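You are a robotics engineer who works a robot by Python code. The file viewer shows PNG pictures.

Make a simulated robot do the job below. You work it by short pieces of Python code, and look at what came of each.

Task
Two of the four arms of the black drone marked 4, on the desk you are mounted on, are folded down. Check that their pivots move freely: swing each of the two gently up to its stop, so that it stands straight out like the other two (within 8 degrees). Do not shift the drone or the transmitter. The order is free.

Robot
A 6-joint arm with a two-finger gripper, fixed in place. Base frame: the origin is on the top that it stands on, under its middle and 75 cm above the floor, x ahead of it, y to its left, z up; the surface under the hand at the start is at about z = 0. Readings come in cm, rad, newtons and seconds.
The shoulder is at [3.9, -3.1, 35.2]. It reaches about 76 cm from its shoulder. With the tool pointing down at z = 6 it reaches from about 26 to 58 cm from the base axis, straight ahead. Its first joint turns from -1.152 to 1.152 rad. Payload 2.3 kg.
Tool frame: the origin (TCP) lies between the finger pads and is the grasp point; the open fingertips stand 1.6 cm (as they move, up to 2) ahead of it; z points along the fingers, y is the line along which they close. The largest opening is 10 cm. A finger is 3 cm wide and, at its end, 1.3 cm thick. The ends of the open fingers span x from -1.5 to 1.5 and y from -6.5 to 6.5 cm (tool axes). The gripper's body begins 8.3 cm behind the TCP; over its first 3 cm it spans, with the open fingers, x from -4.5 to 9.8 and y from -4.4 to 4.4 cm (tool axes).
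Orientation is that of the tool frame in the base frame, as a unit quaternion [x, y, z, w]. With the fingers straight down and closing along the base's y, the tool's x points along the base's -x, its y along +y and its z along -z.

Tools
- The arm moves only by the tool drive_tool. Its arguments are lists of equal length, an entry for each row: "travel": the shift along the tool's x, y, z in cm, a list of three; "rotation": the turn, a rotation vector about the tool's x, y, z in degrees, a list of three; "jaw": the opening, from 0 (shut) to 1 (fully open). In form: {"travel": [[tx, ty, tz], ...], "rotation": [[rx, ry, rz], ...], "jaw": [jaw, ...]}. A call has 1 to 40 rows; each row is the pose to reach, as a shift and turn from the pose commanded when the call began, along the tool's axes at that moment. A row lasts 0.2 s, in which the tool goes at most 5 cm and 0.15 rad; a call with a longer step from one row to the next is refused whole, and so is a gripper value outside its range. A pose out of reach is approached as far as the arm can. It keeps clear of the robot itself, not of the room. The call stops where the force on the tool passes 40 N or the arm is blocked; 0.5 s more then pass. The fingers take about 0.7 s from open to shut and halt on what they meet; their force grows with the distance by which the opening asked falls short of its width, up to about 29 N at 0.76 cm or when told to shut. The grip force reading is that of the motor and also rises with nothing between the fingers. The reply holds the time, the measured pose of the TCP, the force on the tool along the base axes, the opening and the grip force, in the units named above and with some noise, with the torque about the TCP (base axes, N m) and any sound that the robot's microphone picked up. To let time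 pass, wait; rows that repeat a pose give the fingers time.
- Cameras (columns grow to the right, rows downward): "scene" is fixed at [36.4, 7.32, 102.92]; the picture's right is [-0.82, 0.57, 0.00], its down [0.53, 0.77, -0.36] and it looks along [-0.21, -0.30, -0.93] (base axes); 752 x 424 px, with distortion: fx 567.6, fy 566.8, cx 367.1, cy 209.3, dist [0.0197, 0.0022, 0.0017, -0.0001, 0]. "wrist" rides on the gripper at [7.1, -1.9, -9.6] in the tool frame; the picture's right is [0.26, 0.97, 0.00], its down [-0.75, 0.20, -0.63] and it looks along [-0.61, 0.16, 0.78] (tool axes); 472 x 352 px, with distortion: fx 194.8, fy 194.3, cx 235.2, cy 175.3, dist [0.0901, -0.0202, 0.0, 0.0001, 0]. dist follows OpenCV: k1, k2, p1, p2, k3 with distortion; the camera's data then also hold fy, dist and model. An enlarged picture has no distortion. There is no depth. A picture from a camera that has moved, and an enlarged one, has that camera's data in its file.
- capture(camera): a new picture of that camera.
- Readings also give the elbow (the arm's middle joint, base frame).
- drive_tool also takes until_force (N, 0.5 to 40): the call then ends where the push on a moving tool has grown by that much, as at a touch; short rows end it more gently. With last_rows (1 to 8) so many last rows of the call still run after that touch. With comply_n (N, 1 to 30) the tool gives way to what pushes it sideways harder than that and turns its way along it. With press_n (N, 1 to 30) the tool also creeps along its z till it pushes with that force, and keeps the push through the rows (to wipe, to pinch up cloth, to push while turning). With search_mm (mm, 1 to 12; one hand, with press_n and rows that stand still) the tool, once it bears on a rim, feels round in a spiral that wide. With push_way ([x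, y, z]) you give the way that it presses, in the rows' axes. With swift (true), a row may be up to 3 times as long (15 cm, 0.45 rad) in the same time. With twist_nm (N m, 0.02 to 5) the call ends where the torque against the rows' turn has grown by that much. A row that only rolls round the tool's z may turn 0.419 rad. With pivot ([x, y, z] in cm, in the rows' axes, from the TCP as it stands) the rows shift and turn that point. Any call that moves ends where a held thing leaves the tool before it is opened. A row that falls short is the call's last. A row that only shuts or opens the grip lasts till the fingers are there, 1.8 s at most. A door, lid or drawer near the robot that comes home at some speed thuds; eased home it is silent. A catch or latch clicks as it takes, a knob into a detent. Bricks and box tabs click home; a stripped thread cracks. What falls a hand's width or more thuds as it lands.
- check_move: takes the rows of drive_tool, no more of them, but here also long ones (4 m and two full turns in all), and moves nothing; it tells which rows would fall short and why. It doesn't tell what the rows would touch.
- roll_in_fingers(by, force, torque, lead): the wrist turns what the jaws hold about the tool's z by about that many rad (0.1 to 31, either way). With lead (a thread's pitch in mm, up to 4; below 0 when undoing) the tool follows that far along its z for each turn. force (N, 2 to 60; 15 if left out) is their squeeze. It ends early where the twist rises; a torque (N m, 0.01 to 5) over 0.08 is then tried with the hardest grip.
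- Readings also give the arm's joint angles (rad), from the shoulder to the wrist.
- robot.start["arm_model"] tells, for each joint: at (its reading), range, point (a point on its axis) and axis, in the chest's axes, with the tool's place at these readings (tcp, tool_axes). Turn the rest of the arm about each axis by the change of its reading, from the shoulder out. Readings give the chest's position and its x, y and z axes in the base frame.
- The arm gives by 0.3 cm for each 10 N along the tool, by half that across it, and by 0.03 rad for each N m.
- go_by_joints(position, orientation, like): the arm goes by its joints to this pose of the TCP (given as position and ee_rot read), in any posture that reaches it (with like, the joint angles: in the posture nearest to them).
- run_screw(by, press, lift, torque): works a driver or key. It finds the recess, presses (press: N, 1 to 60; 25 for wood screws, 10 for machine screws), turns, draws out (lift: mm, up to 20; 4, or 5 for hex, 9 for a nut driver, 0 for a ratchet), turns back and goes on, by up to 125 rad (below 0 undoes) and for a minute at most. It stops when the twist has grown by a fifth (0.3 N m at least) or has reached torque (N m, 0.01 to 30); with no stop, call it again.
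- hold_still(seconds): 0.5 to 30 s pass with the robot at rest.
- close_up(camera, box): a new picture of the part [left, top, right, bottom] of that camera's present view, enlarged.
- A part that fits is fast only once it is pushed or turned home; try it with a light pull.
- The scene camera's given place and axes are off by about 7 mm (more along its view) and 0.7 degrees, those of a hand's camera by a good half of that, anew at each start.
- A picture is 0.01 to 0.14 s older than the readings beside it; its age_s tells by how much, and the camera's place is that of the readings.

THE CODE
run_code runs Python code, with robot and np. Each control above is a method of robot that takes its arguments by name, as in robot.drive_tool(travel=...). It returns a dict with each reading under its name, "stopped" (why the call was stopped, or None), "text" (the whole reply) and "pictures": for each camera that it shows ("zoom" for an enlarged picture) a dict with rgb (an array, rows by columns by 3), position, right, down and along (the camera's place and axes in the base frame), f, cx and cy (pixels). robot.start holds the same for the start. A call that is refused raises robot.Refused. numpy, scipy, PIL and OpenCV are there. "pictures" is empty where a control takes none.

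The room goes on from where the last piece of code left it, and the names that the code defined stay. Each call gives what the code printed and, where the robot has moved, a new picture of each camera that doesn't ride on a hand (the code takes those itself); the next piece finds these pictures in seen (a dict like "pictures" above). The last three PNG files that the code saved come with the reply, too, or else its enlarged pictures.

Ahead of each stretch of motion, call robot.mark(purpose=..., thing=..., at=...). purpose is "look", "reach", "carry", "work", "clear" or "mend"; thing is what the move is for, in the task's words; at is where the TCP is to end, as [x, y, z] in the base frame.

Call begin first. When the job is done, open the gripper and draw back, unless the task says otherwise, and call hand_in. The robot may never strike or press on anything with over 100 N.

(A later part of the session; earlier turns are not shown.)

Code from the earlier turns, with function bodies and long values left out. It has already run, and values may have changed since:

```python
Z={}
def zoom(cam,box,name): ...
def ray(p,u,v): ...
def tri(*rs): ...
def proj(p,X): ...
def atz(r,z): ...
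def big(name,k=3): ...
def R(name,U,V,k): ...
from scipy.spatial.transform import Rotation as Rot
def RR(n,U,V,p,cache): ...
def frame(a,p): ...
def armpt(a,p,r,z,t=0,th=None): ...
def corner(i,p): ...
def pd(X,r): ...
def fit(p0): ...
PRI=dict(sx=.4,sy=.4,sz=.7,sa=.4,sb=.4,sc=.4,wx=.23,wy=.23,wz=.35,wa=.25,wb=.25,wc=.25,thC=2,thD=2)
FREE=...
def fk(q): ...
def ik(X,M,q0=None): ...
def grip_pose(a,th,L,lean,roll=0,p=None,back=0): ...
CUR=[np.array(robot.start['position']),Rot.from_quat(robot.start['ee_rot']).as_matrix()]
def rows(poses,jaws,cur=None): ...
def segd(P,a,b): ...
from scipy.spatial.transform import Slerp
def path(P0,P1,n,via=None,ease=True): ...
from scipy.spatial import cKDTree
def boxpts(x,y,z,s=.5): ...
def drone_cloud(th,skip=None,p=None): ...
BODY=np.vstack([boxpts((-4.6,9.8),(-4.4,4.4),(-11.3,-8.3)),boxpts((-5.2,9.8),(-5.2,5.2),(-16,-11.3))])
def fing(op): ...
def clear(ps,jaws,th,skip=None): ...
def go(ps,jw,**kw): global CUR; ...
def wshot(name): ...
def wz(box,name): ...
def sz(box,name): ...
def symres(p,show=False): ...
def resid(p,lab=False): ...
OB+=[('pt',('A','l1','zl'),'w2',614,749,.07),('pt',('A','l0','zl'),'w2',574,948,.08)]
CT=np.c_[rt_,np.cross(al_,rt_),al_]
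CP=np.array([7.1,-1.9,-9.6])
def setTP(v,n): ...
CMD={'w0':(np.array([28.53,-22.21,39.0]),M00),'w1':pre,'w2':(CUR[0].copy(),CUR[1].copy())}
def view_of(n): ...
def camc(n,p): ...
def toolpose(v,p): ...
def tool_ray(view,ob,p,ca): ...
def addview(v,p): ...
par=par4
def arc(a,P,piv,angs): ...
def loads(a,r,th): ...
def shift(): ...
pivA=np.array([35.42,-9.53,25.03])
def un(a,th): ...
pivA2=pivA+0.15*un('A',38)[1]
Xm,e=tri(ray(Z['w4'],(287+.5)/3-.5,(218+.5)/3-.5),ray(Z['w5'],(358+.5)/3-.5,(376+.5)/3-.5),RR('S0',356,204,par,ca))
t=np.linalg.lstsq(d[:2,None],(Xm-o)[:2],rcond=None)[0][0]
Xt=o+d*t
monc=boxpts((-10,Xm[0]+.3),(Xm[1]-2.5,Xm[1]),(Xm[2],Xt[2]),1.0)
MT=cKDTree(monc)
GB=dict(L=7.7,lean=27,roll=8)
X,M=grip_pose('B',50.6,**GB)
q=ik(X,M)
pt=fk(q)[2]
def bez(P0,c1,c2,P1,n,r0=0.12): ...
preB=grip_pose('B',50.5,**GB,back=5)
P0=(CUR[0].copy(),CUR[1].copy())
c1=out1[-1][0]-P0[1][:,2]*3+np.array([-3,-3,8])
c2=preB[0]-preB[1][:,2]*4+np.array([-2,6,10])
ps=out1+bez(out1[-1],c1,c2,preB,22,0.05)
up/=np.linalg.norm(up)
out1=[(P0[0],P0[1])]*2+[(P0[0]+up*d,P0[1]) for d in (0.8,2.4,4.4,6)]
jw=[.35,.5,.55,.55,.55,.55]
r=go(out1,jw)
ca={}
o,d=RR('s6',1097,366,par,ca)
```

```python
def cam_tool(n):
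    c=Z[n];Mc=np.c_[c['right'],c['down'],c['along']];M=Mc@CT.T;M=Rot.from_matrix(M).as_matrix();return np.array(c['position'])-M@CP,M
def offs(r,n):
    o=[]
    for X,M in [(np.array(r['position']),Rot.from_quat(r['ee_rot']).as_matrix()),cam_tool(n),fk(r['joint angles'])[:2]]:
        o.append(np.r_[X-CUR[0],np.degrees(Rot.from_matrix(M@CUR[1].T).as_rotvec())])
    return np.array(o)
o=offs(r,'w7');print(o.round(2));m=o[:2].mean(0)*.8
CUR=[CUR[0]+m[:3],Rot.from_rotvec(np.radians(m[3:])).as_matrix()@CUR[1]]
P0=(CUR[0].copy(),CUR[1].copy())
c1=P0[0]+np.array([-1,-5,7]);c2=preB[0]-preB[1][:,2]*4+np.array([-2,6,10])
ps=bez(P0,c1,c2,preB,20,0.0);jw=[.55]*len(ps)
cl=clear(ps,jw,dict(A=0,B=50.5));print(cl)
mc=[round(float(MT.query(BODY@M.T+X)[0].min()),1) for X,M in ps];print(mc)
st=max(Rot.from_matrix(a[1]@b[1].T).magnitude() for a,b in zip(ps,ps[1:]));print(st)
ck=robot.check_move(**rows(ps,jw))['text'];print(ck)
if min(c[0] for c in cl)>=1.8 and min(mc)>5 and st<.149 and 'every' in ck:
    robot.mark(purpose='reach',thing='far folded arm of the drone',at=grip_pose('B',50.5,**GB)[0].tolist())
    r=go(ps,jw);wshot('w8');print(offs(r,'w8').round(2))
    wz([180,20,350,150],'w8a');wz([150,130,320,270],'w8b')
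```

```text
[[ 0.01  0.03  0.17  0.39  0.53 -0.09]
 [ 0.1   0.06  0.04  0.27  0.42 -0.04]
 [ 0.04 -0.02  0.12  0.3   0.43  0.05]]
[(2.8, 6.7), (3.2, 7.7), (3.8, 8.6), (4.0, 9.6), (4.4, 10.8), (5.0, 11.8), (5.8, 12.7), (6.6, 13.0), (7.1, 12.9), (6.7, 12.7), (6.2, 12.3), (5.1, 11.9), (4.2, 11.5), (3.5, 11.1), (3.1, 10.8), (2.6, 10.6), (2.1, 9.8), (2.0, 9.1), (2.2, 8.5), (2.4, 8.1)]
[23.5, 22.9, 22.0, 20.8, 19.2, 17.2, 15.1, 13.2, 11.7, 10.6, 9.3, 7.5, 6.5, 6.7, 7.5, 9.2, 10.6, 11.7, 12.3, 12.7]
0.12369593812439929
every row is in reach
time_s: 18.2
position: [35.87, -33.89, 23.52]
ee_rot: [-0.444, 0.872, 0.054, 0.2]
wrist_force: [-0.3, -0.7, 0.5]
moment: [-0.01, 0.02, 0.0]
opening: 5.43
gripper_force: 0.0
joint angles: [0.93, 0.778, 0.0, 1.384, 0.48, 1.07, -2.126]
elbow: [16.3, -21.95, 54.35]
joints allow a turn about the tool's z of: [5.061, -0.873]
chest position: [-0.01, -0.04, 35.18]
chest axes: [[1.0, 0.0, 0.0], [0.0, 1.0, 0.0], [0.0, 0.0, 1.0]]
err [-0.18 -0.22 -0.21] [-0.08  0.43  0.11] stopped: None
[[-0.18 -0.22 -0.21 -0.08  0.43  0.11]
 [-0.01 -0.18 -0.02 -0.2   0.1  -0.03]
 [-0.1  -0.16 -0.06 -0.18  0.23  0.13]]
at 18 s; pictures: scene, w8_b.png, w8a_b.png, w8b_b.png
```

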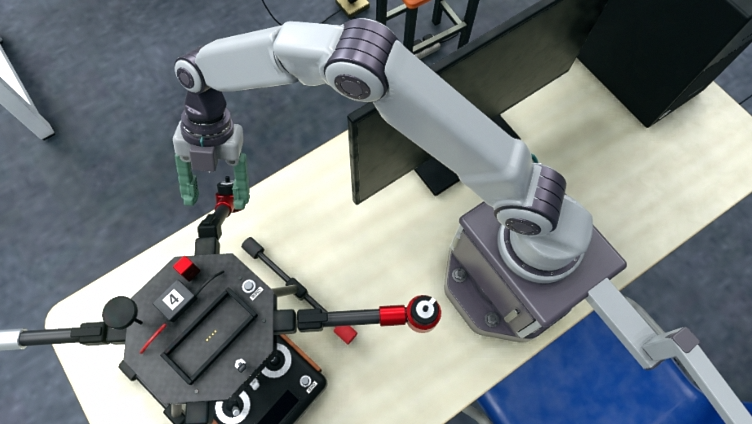

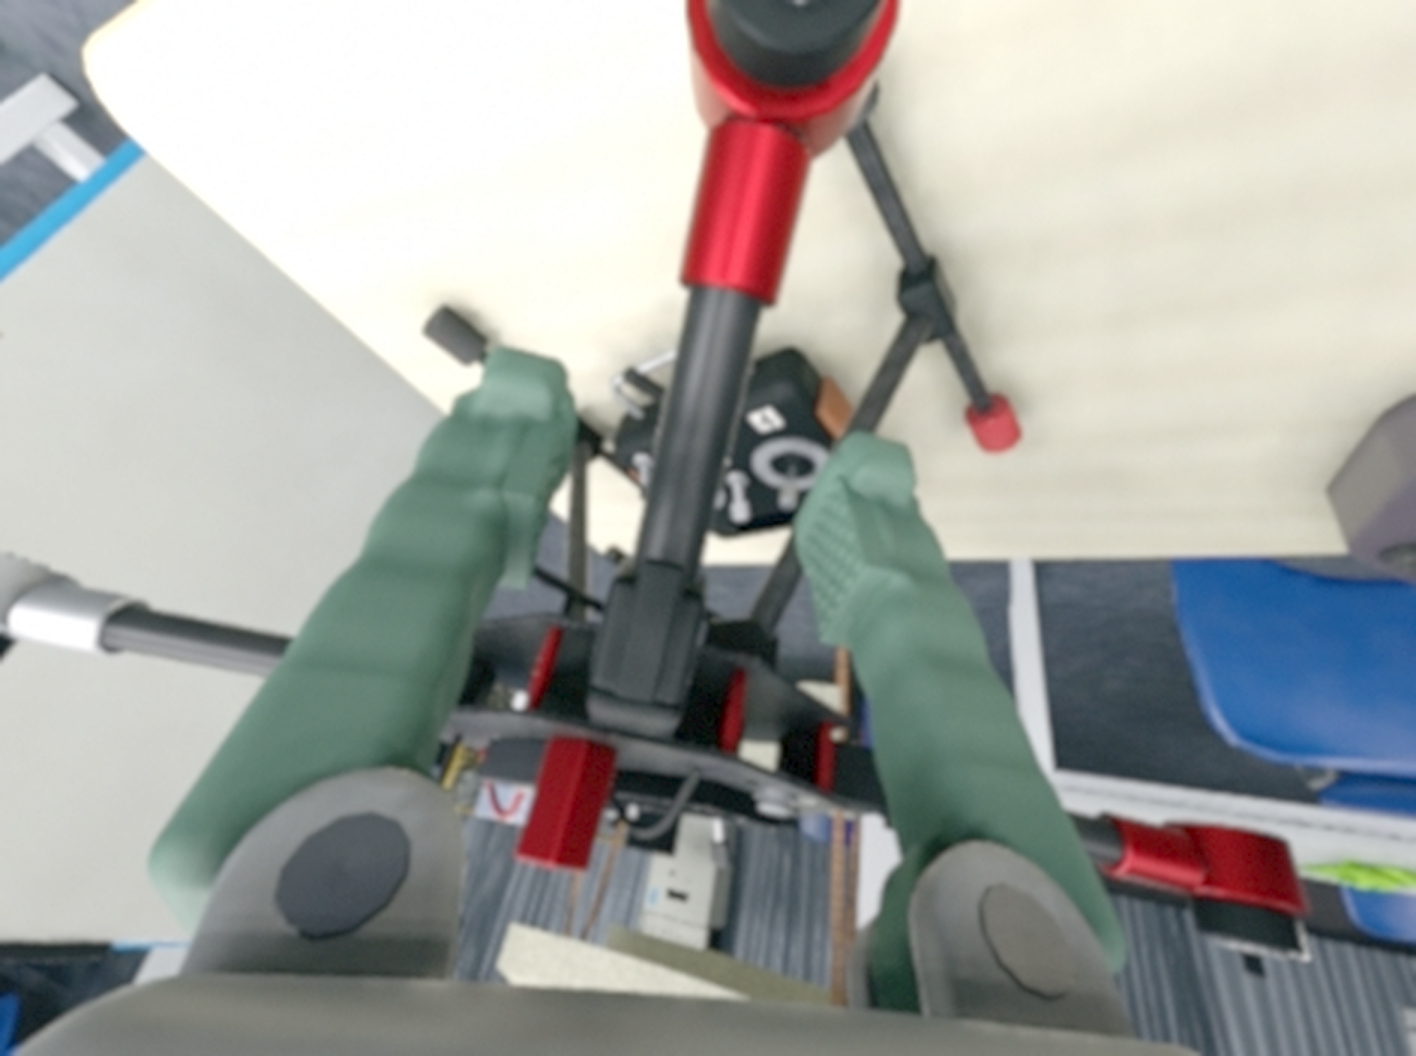

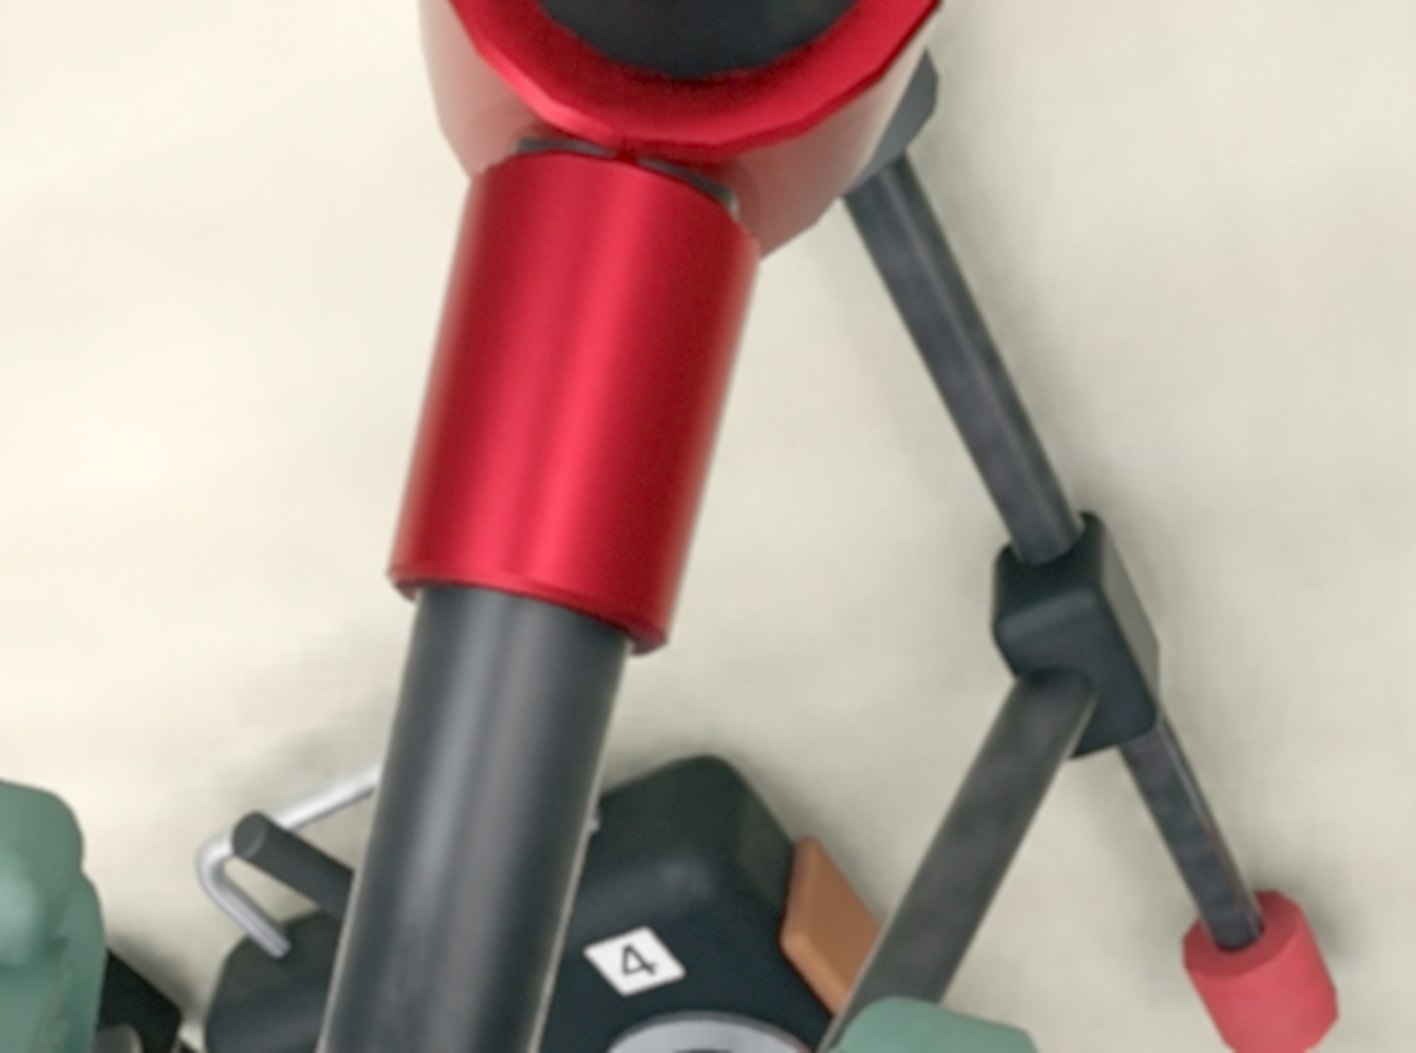

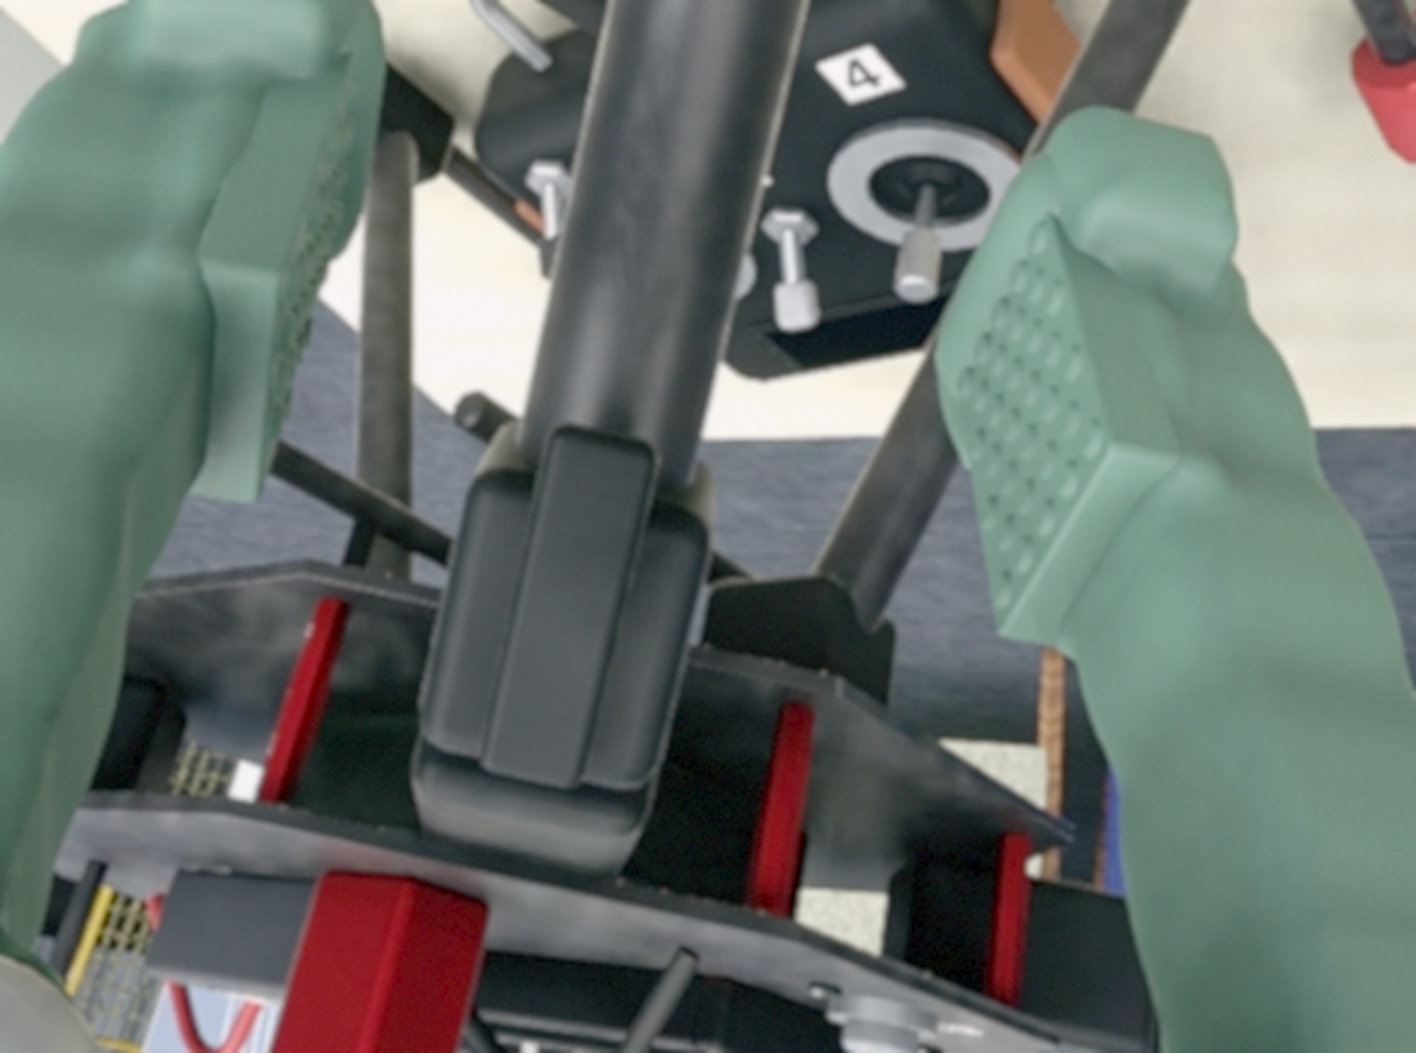

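```python
m=offs(r,'w8').mean(0)
CUR=[CUR[0]+m[:3],Rot.from_rotvec(np.radians(m[3:])).as_matrix()@CUR[1]]
CMD['w8']=(CUR[0].copy(),CUR[1].copy());CMD['w7']=P0
p=dict(par);addview('w8',p);addview('w7',p);p['thA2']=0.
for k in 'xy': PRI['w8'+k]=PRI['w7'+k]=.08
for U,V in [(414,610),(372,810),(325,1030),(626,660),(590,830),(541,1040)]: OB.append(('tube','B','w8a',U,V,0.025))
for U,V in [(606,10),(527,400),(805,10),(705,410)]: OB.append(('tube','B','w8b',U,V,0.025))
for U,V in [(450,588),(520,595),(590,620)]: OB.append(('ring','B','w8a',U,V,0.04))
OB+=[('pt',('B','l1','zl'),'w8b',604,436,.05),('pt',('B','l0','zl'),'w8b',531,776,.06),('corner',0,'w8b',248,815,.06),('corner',1,'w8b',792,937,.06)]
for U,V in [(150,611),(285,637),(125,651),(270,674)]: OB.append(('tube','C','w8',U,V,0.08))
OB+=[('pt',('A2','rm','zt'),'s7',1097,366,.07),('pt',('A2','rm','zt'),'w7',766,58,.07),('pt',('A2','rm','zt'),'w8',1254,970,.12),
     ('pt',('A2','l1','zl'),'w7',663,619,.07),('pt',('A2','l0','zl'),'w7',641,745,.08)]
for U,V in [(697,380),(653,590),(757,390),(712,610)]: OB.append(('tube','A2','w7',U,V,0.04))
for U,V in [(400,389),(570,380),(430,556),(575,549)]: OB.append(('tube','A2','s7',U,V,0.07))
FREE['tx4'].append(('w8a',635,961));FREE['screw1'].append(('w8b',822,994));FREE['screw2'].append(('w7',597,908));FREE['txbind'].append(('w7',829,657))
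par5=fit(p)
for p in (par,par5): print(armpt('A',p,p['rp'],p['za']).round(2),armpt('B',p,p['rp'],p['za']).round(2),grip_pose('B',p['thB'],**GB,p=p)[0].round(2))
print(pivA,pivA2, toolpose('w8',par5)[0]-CUR[0])
```

```text
cost 73.13814436443447 372
cx 46.94±0.07; cy -16.50±0.06; yaw 149.00±0.13; zp 26.76±0.13; Ro 10.45±0.05; rp 13.57±0.08; zpv 24.91±0.13; za 24.93±0.14; thA 50.56±0.31; thB 50.41±0.33; thC 0.57±0.38; thD 0.02±0.30; rt 1.02±0.01; s0 24.00±0.11; l1 16.90±0.08; l0 13.10±0.07; zl 26.67±0.13; rm 29.97±0.14; zt 28.97±0.15; zb 28.12±0.16; sx 0.20±0.18; sy -0.40±0.17; sz 0.18±0.33; sa 0.06±0.10; sb -0.20±0.11; sc -0.35±0.13; wx 0.20±0.03; wy -0.12±0.14; wz -0.04±0.14; wa -0.27±0.13; wb 0.18±0.13; wc 0.13±0.10; pw 1.04±0.02; py1 2.92±0.05; pz1 -1.93±0.19; py0 4.34±0.08; pz0 -2.02±0.18; py2 2.18±0.04; pz2 -2.00±0.19; w0x 0.01±0.04; w0y 0.05±0.05; w0z -0.00±0.04; w0a -0.03±0.09; w0b -0.06±0.10; w0c -0.04±0.09; w1x -0.05±0.04; w1y -0.07±0.06; w1z -0.08±0.05; w1a 0.10±0.11; w1b -0.02±0.09; w1c -0.07±0.10; w2x 0.01±0.04; w2y 0.05±0.06; w2z -0.01±0.04; w2a 0.04±0.11; w2b -0.01±0.09; w2c -0.05±0.12; w8x 0.05±0.08; w8y -0.01±0.07; w8z 0.03±0.05; w8a 0.15±0.16; w8b 0.01±0.10; w8c 0.01±0.10; w7x 0.02±0.07; w7y -0.09±0.07; w7z 0.03±0.06; w7a 0.09±0.14; w7b -0.01±0.11; w7c 0.05±0.12; thA2 0.59±0.51
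-2.2 ('tube', 'A', 'w2a', 828, 490, 0.02)
2.3 ('tube', 'B', 'w8a', 541, 1040, 0.025)
5.2 ('corner', 0, 'w8b', 248, 815, 0.06)
-3.2 ('tube', 'C', 'w8', 270, 674, 0.08)
-2.6 ('tube', 'A2', 'w7', 653, 590, 0.04)
-3.9 ('tube', 'A2', 'w7', 757, 390, 0.04)
[35.48 -9.55 25.12] [ 40.12 -28.11  25.12] [ 37.59 -32.31  19.18]
[35.29 -9.5  24.92] [ 39.94 -28.14  24.92] [ 37.41 -32.35  18.99]
[35.42 -9.53 25.03] [35.34082227 -9.48246826 25.14820161] [ 0.04553676 -0.00775247  0.03439404]
at 18 s; pictures: none, as the robot has not moved
```

```python
par=par5
dv=toolpose('w8',par)[0]-CUR[0]
G=grip_pose('B',par['thB'],**GB);G=(G[0]-dv,G[1])
ps=path(CUR,G,5)+[G]*3;jw=[.5,.45,.4,.35,.3,.22,.15,.15]
print(clear(ps[:5],jw,dict(A=0,B=50.4)))
robot.mark(purpose='reach',thing='far folded arm of the drone',at=G[0].tolist())
r=go(ps,jw);loads('B',r,50.4);shift();wshot('w9')
```

```text
[(1.7, 7.4), (1.2, 6.3), (0.9, 5.2), (0.7, 4.1), (0.4, 3.4)]
time_s: 20.4
position: [37.39, -32.21, 19.05]
ee_rot: [-0.445, 0.871, 0.052, 0.202]
wrist_force: [-0.6, 1.2, 0.7]
mean force: [-0.6, 0.61, -0.09]
moment: [0.02, 0.02, -0.03]
opening: 1.72
gripper_force: 6.1
joint angles: [0.887, 0.855, 0.0, 1.445, 0.534, 0.93, -2.173]
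elbow: [18.11, -22.34, 52.55]
joints allow a turn about the tool's z of: [5.061, -0.698]
chest position: [-0.01, -0.04, 35.18]
chest axes: [[1.0, 0.0, 0.0], [0.0, 1.0, 0.0], [0.0, 0.0, 1.0]]
err [0.02 0.13 0.09] [-0.11  0.05  0.23] stopped: None
F along,normal,side [-0.1 -0.2 -0.8] M [ 0.01 -0.04  0.01]
label shift mm 0.6 0.0 q 0.99 | bind shift mm 0.6 0.0 q 0.95 | pins shift mm 0.6 0.0 q 0.95 | screw shift mm 0.6 0.0 q 0.98 | tx shift mm 0.0 0.0 q 0.99 | skid shift mm 0.6 0.0 q 1.0 |
at 20 s; pictures: scene, w9_b.png
```

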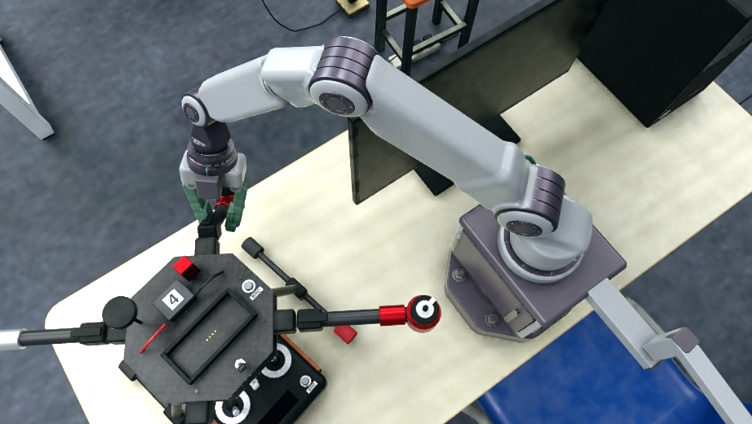

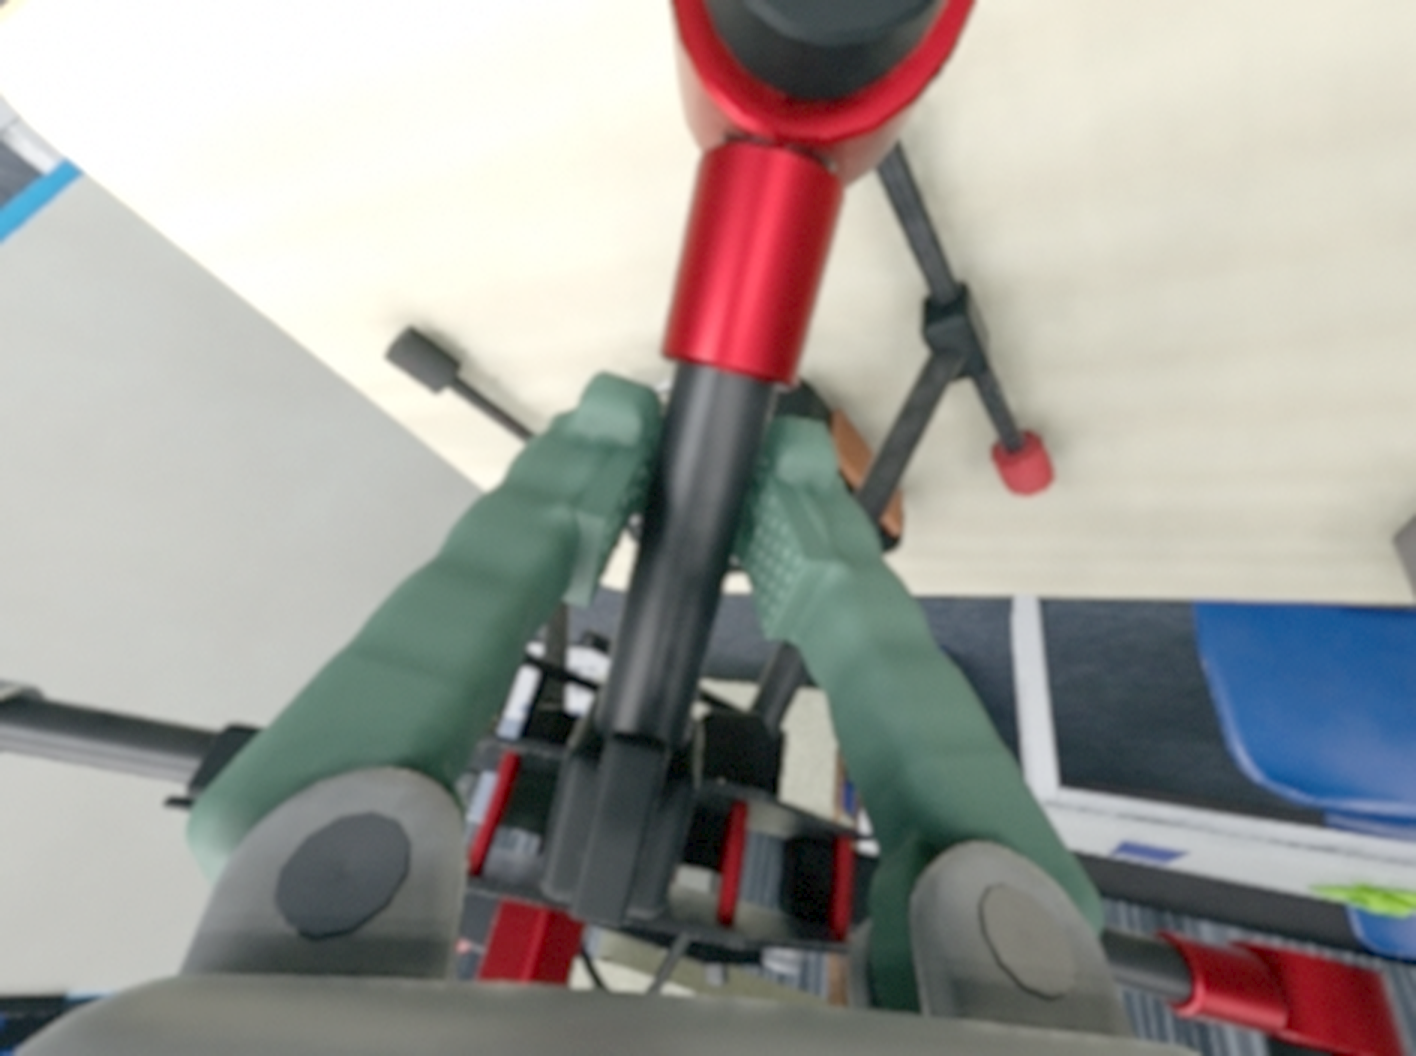

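```python
pivB=armpt('B',par,par['rp'],par['za'])-dv+np.array([0,0,.05]);GB0=(CUR[0].copy(),CUR[1].copy())
ps=arc('B',GB0,pivB,[0.3,1.5,4,7,10,13,16,19,22,25,28,31,34,37,40,42.5,44.5,46.3])
robot.mark(purpose='work',thing='far folded arm of the drone',at=arc('B',GB0,pivB,[50.4])[0][0].tolist())
r=go(ps,[.115]*len(ps),until_force=9)
loads('B',r,4);shift();wshot('w10')
```

```text
time_s: 24.4
position: [36.05, -34.7, 24.56]
ee_rot: [-0.463, 0.861, -0.158, -0.138]
wrist_force: [1.3, -2.5, -0.5]
moment: [-0.05, -0.03, -0.02]
opening: 1.57
gripper_force: 14.8
joint angles: [0.604, 0.667, 0.0, 1.573, -0.552, 0.817, -1.227]
elbow: [20.71, -14.0, 56.97]
joints allow a turn about the tool's z of: [4.189, -1.745]
chest position: [-0.01, -0.04, 35.18]
chest axes: [[1.0, 0.0, 0.0], [0.0, 1.0, 0.0], [0.0, 0.0, 1.0]]
err [0.13 0.05 0.21] [-0.15 -0.28 -0.2 ] stopped: None
F along,normal,side [ 1.5 -0.4  2.4] M [ 0.05 -0.02 -0.03]
label shift mm 0.6 -0.6 q 1.0 | bind shift mm 0.6 -0.6 q 0.99 | pins shift mm 0.6 -0.6 q 0.98 | screw shift mm 0.6 -0.6 q 0.99 | tx shift mm 0.0 0.0 q 0.99 | skid shift mm 0.0 -0.6 q 0.99 |
at 24 s; pictures: scene, w10_b.png
```

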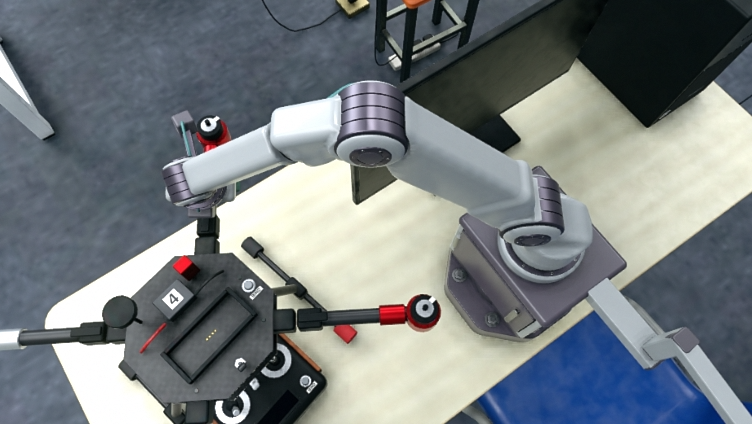

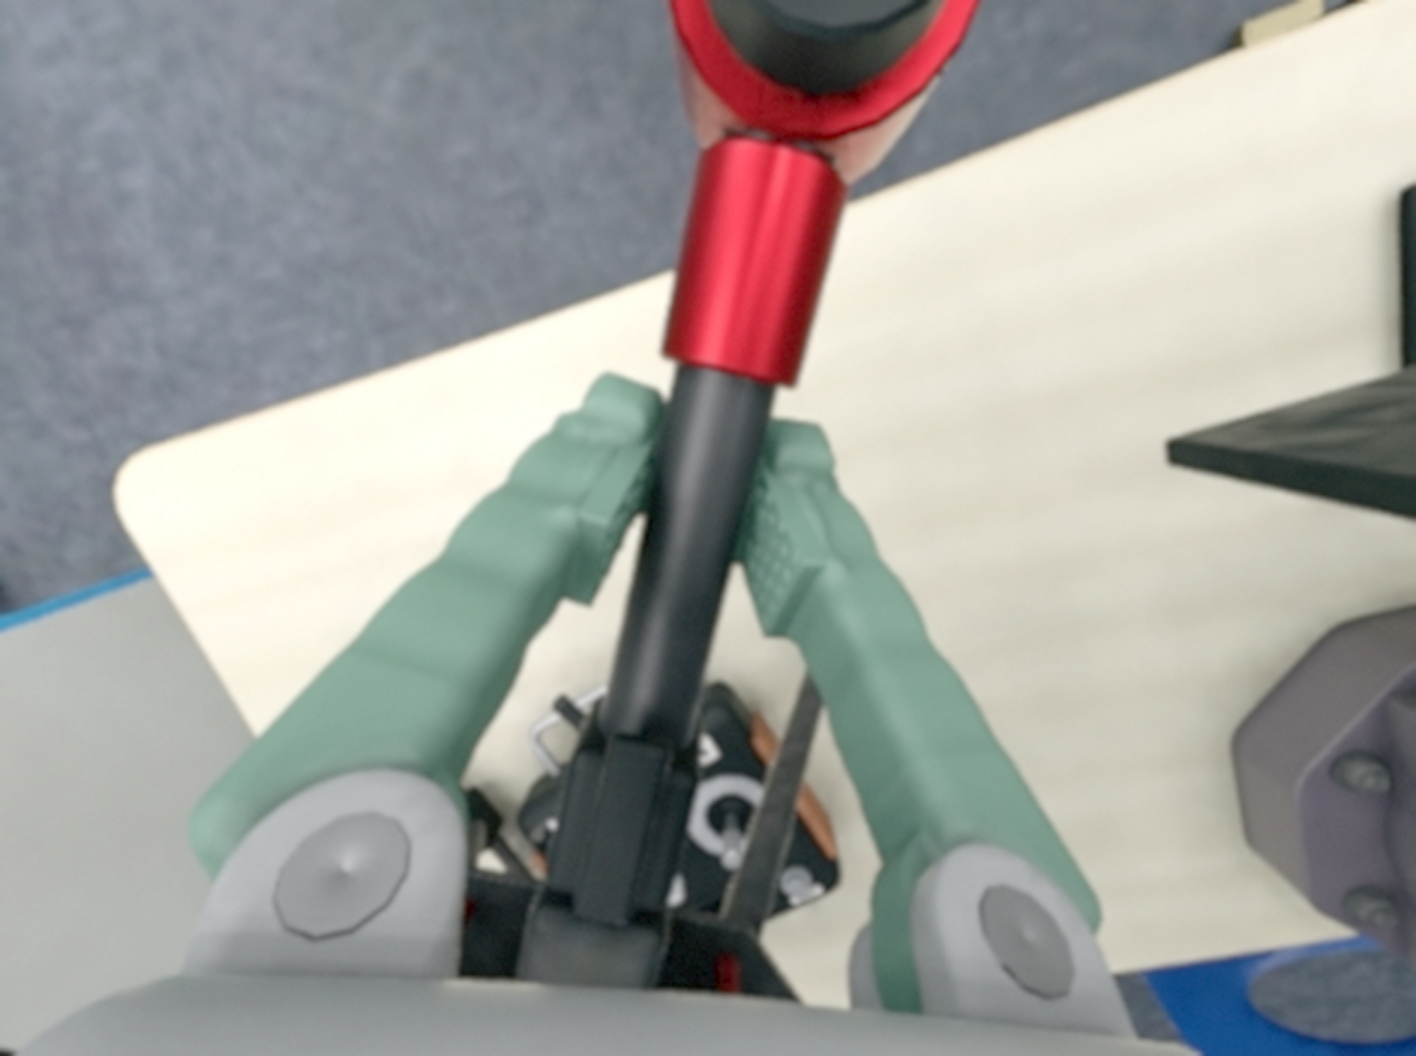

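```python
et=frame('B',par)[2]
P2=(CUR[0]+0.015*un('B',4)[0]+0.025*et,CUR[1])
ps=arc('B',P2,pivB,np.cumsum([1,1,.8,.7,.6,.6,.6,.6,.6,.6,.6]))
r=go(ps,[.115]*len(ps),until_force=4)
loads('B',r,0);shift()
print('turned',np.degrees(Rot.from_matrix(CUR[1]@GB0[1].T).magnitude()))
sz([150,90,290,260],'s11')
for th in (-2,0,2,5,8): print(th,(proj(camc('s11',par),armpt('B',par,par['rm'],par['zt'],th=th))*2+.5).round())
```

```text
time_s: 26.0
position: [36.0, -34.74, 24.79]
ee_rot: [-0.462, 0.855, -0.172, -0.162]
wrist_force: [-0.3, 1.0, -0.2]
moment: [0.0, -0.06, -0.02]
opening: 1.54
gripper_force: 13.9
joint angles: [0.581, 0.668, 0.0, 1.578, -0.625, 0.838, -1.159]
elbow: [21.36, -14.18, 56.92]
joints allow a turn about the tool's z of: [4.014, -1.745]
chest position: [-0.01, -0.04, 35.18]
chest axes: [[1.0, 0.0, 0.0], [0.0, 1.0, 0.0], [0.0, 0.0, 1.0]]
heard: click
stopped in row 5: the force on the tool changed by as much as was asked; the commanded pose now lies on the row's line, as far along as the tool got
err [ 0.07  0.04 -0.6 ] [ 3.66 -2.56 -0.17] stopped: stopped in row 5: the force on the tool changed by as much as was asked; the commanded pose now lies on the row's line, as far along as the tool got
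F along,normal,side [-0.7 -0.2 -0.8] M [ 0.05 -0.02  0.03]
label shift mm 1.1 -0.6 q 0.97 | bind shift mm 1.1 -0.6 q 0.93 | pins shift mm 0.6 -0.6 q 0.95 | screw shift mm 0.6 -0.6 q 0.99 | tx shift mm 0.0 0.0 q 0.99 | skid shift mm 0.6 -0.6 q 1.0 | 
turned 49.549018069611094
-2 [[673. 142.]]
0 [[679. 148.]]
2 [[684. 154.]]
5 [[692. 163.]]
8 [[699. 175.]]
at 26 s; pictures: scene, s11_b.png
```

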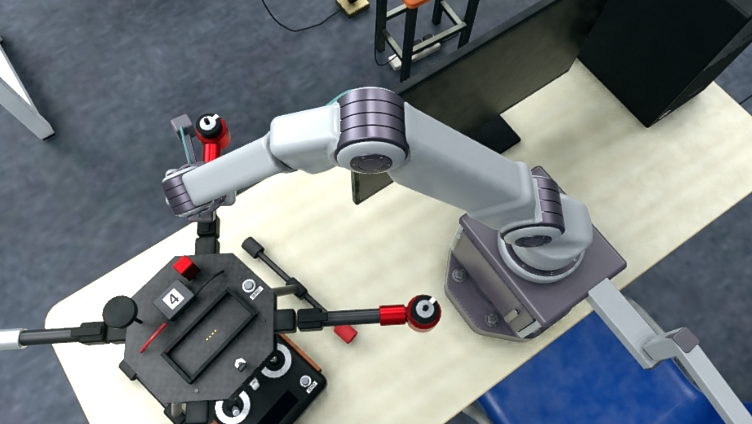

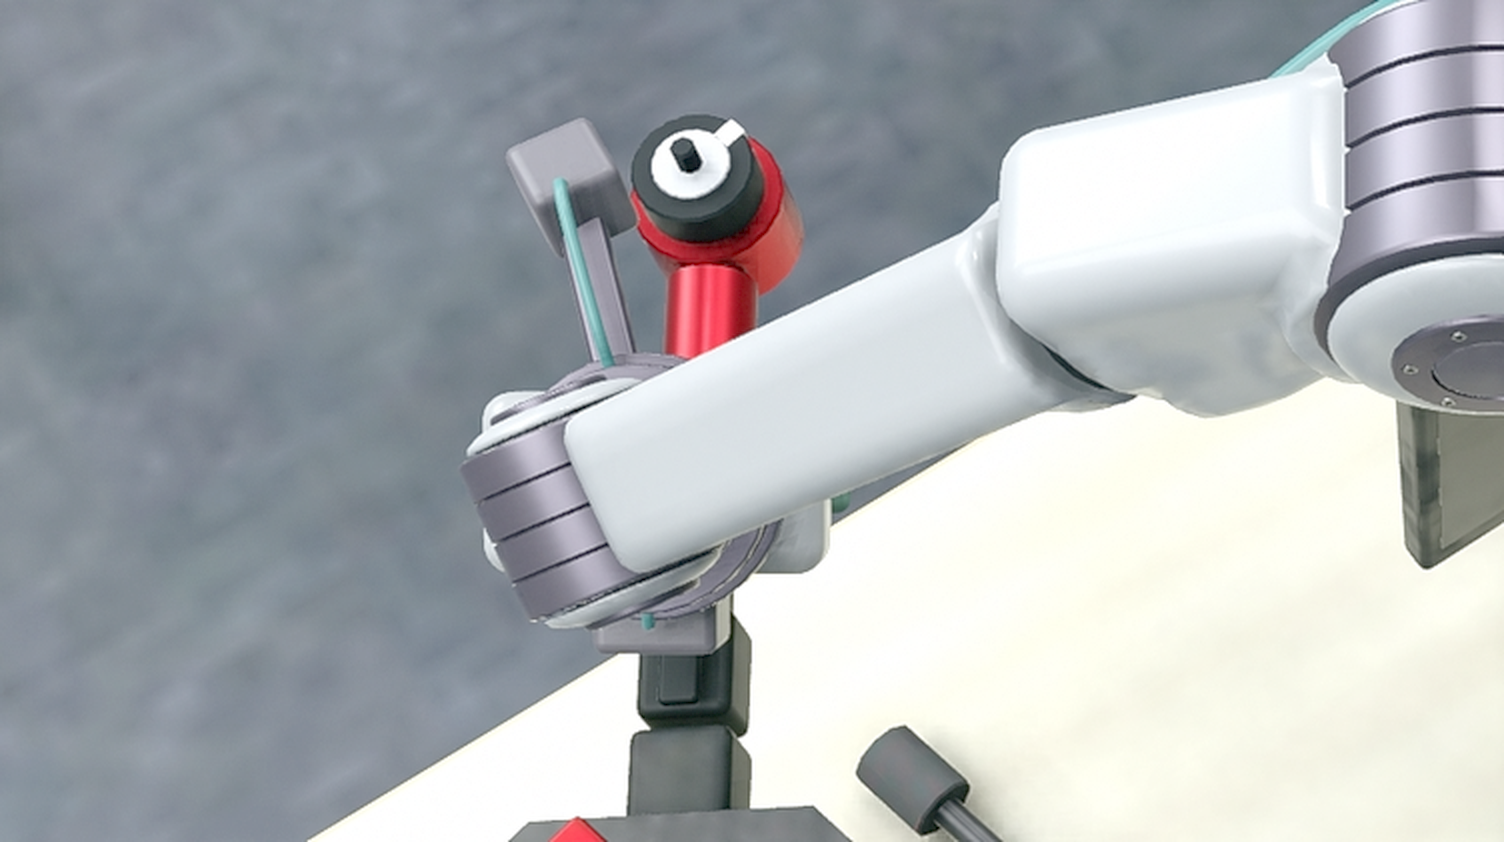

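```python
P0=(CUR[0].copy(),CUR[1].copy())
up=-P0[1][:,2]+np.array([0,0,.8]);up/=np.linalg.norm(up)
ps=[P0]*2+[(P0[0]+up*d+np.array([-1,0,0])*max(0,d-5)*.35,P0[1]) for d in (0.8,2.4,4.6,7,9.4,11.5,13,14)]
jw=[.35,.5,.55,.6,.65,.75,.85,.95,1,1]
cl=clear(ps,jw,dict(A=0,B=0));print(cl);ck=robot.check_move(**rows(ps,jw))['text'];print(ck)
if min(c[0] for c in cl[1:])>=1.0 and 'every' in ck:
    robot.mark(purpose='clear',thing='far arm of the drone',at=ps[-1][0].tolist())
    r=go(ps,jw);shift();wshot('wz')
    sz([150,90,290,260],'s12');sz([330,275,460,350],'s13')
```

```text
[(0.7, 3.3), (1.5, 3.3), (1.6, 3.7), (1.8, 4.3), (2.4, 5.3), (4.6, 7.2), (6.2, 9.4), (7.9, 11.4), (9.2, 12.8), (10.1, 13.8)]
every row is in reach
time_s: 28.8
position: [33.66, -31.08, 38.4]
ee_rot: [-0.462, 0.854, -0.173, -0.165]
wrist_force: [0.6, 0.8, 0.0]
moment: [0.0, 0.01, 0.0]
opening: 10.03
gripper_force: 0.0
joint angles: [0.536, 0.372, 0.0, 1.496, -0.504, 1.182, -1.356]
elbow: [15.61, -8.97, 61.85]
joints allow a turn about the tool's z of: [4.363, -1.571]
chest position: [-0.01, -0.04, 35.18]
chest axes: [[1.0, 0.0, 0.0], [0.0, 1.0, 0.0], [0.0, 0.0, 1.0]]
err [-0.13  0.11  0.1 ] [-0.28  0.26  0.01] stopped: None
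label shift mm 1.1 -0.6 q 0.96 | bind shift mm 1.1 -0.6 q 0.93 | pins shift mm 0.6 -0.6 q 0.95 | screw shift mm 0.6 -0.6 q 0.99 | tx shift mm 0.0 0.0 q 0.99 | skid shift mm 0.6 -0.6 q 1.0 |
at 29 s; pictures: scene, wz_b.png, s12_b.png, s13_b.png
```

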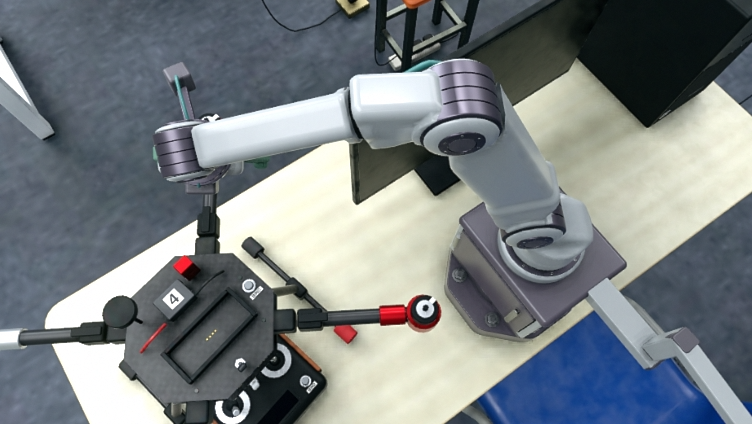

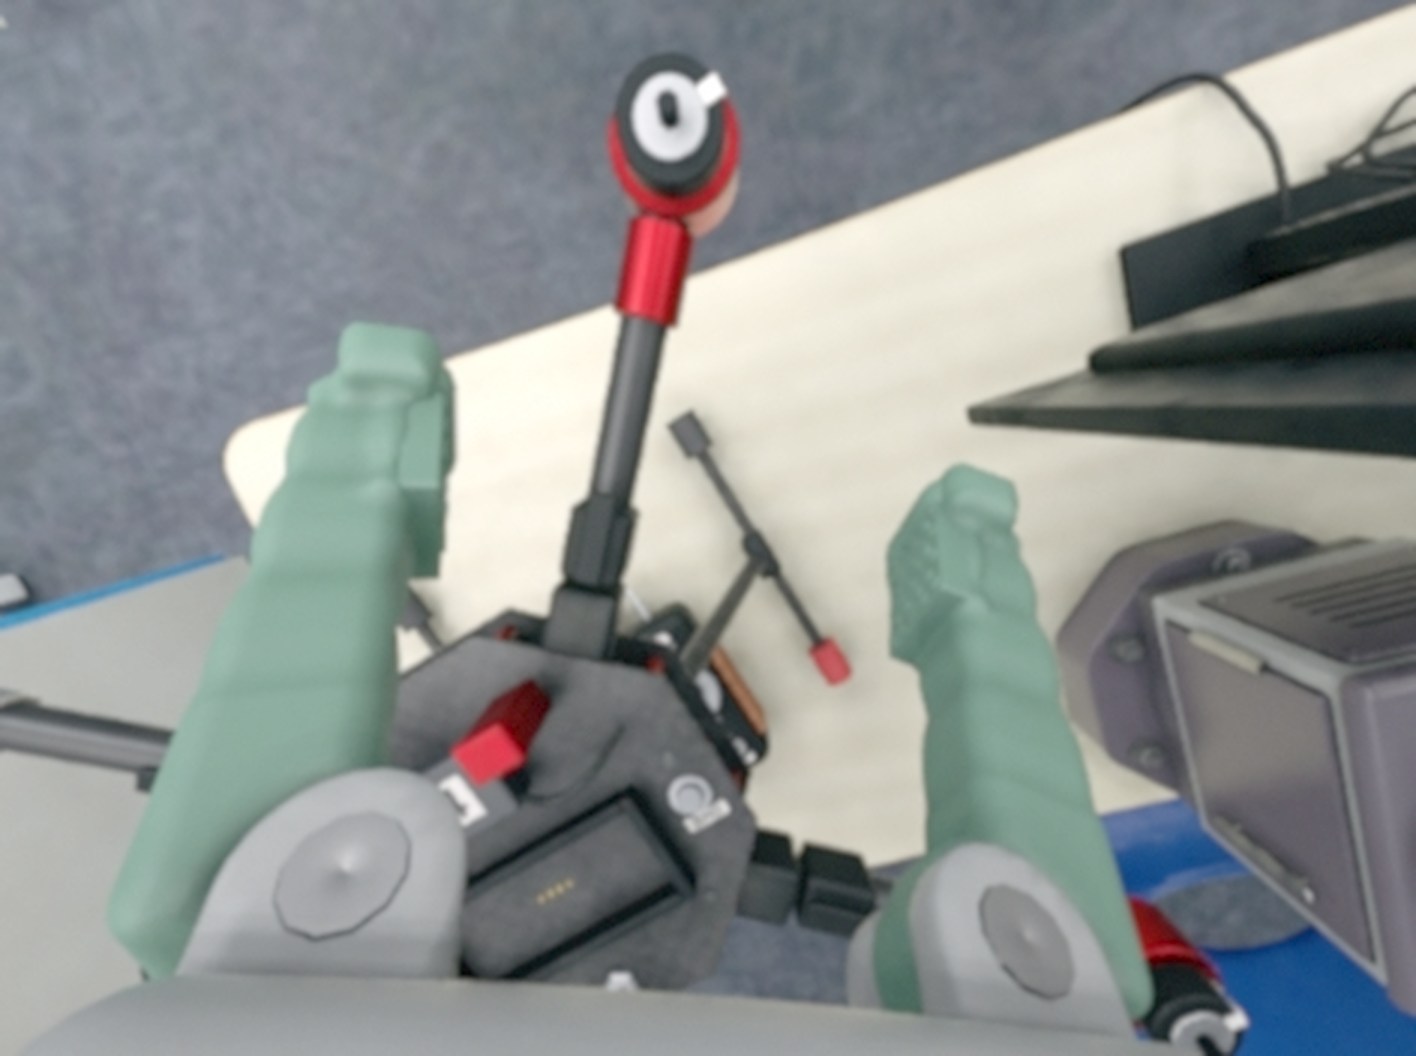

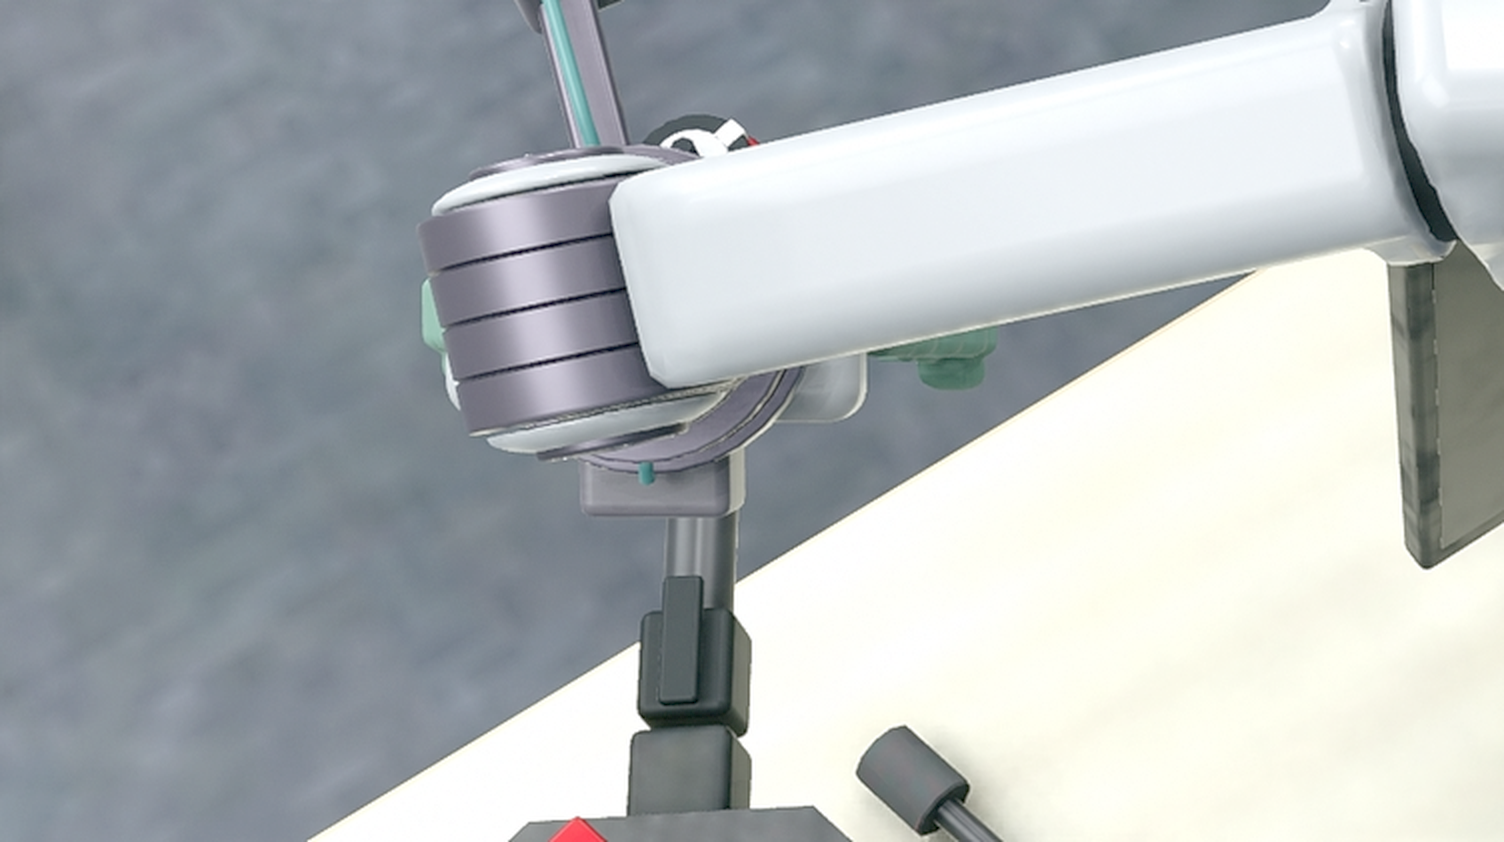

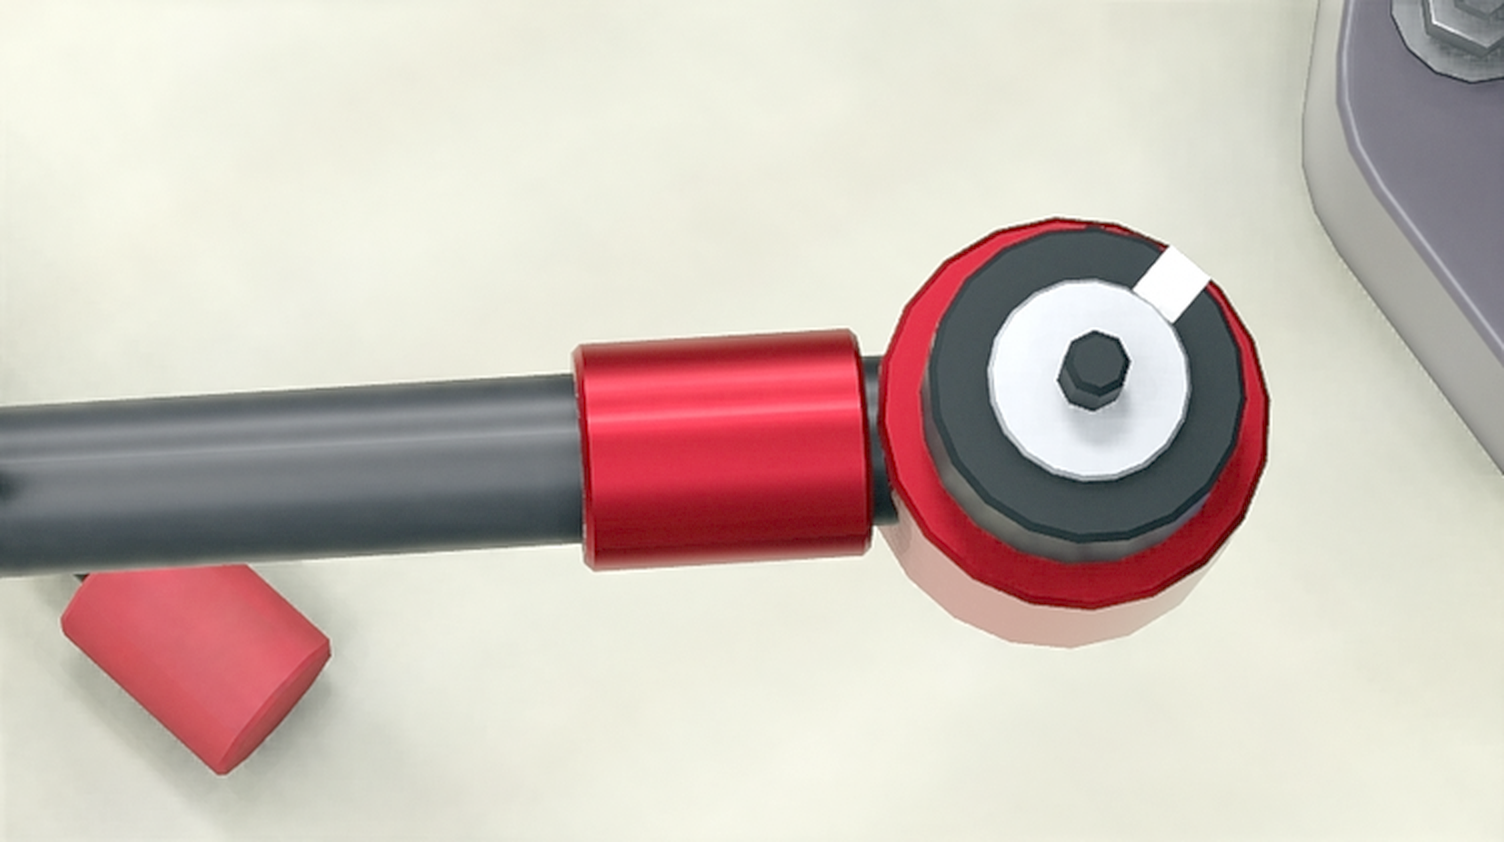

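Request:
hand_in()

```text
Handed in.
```

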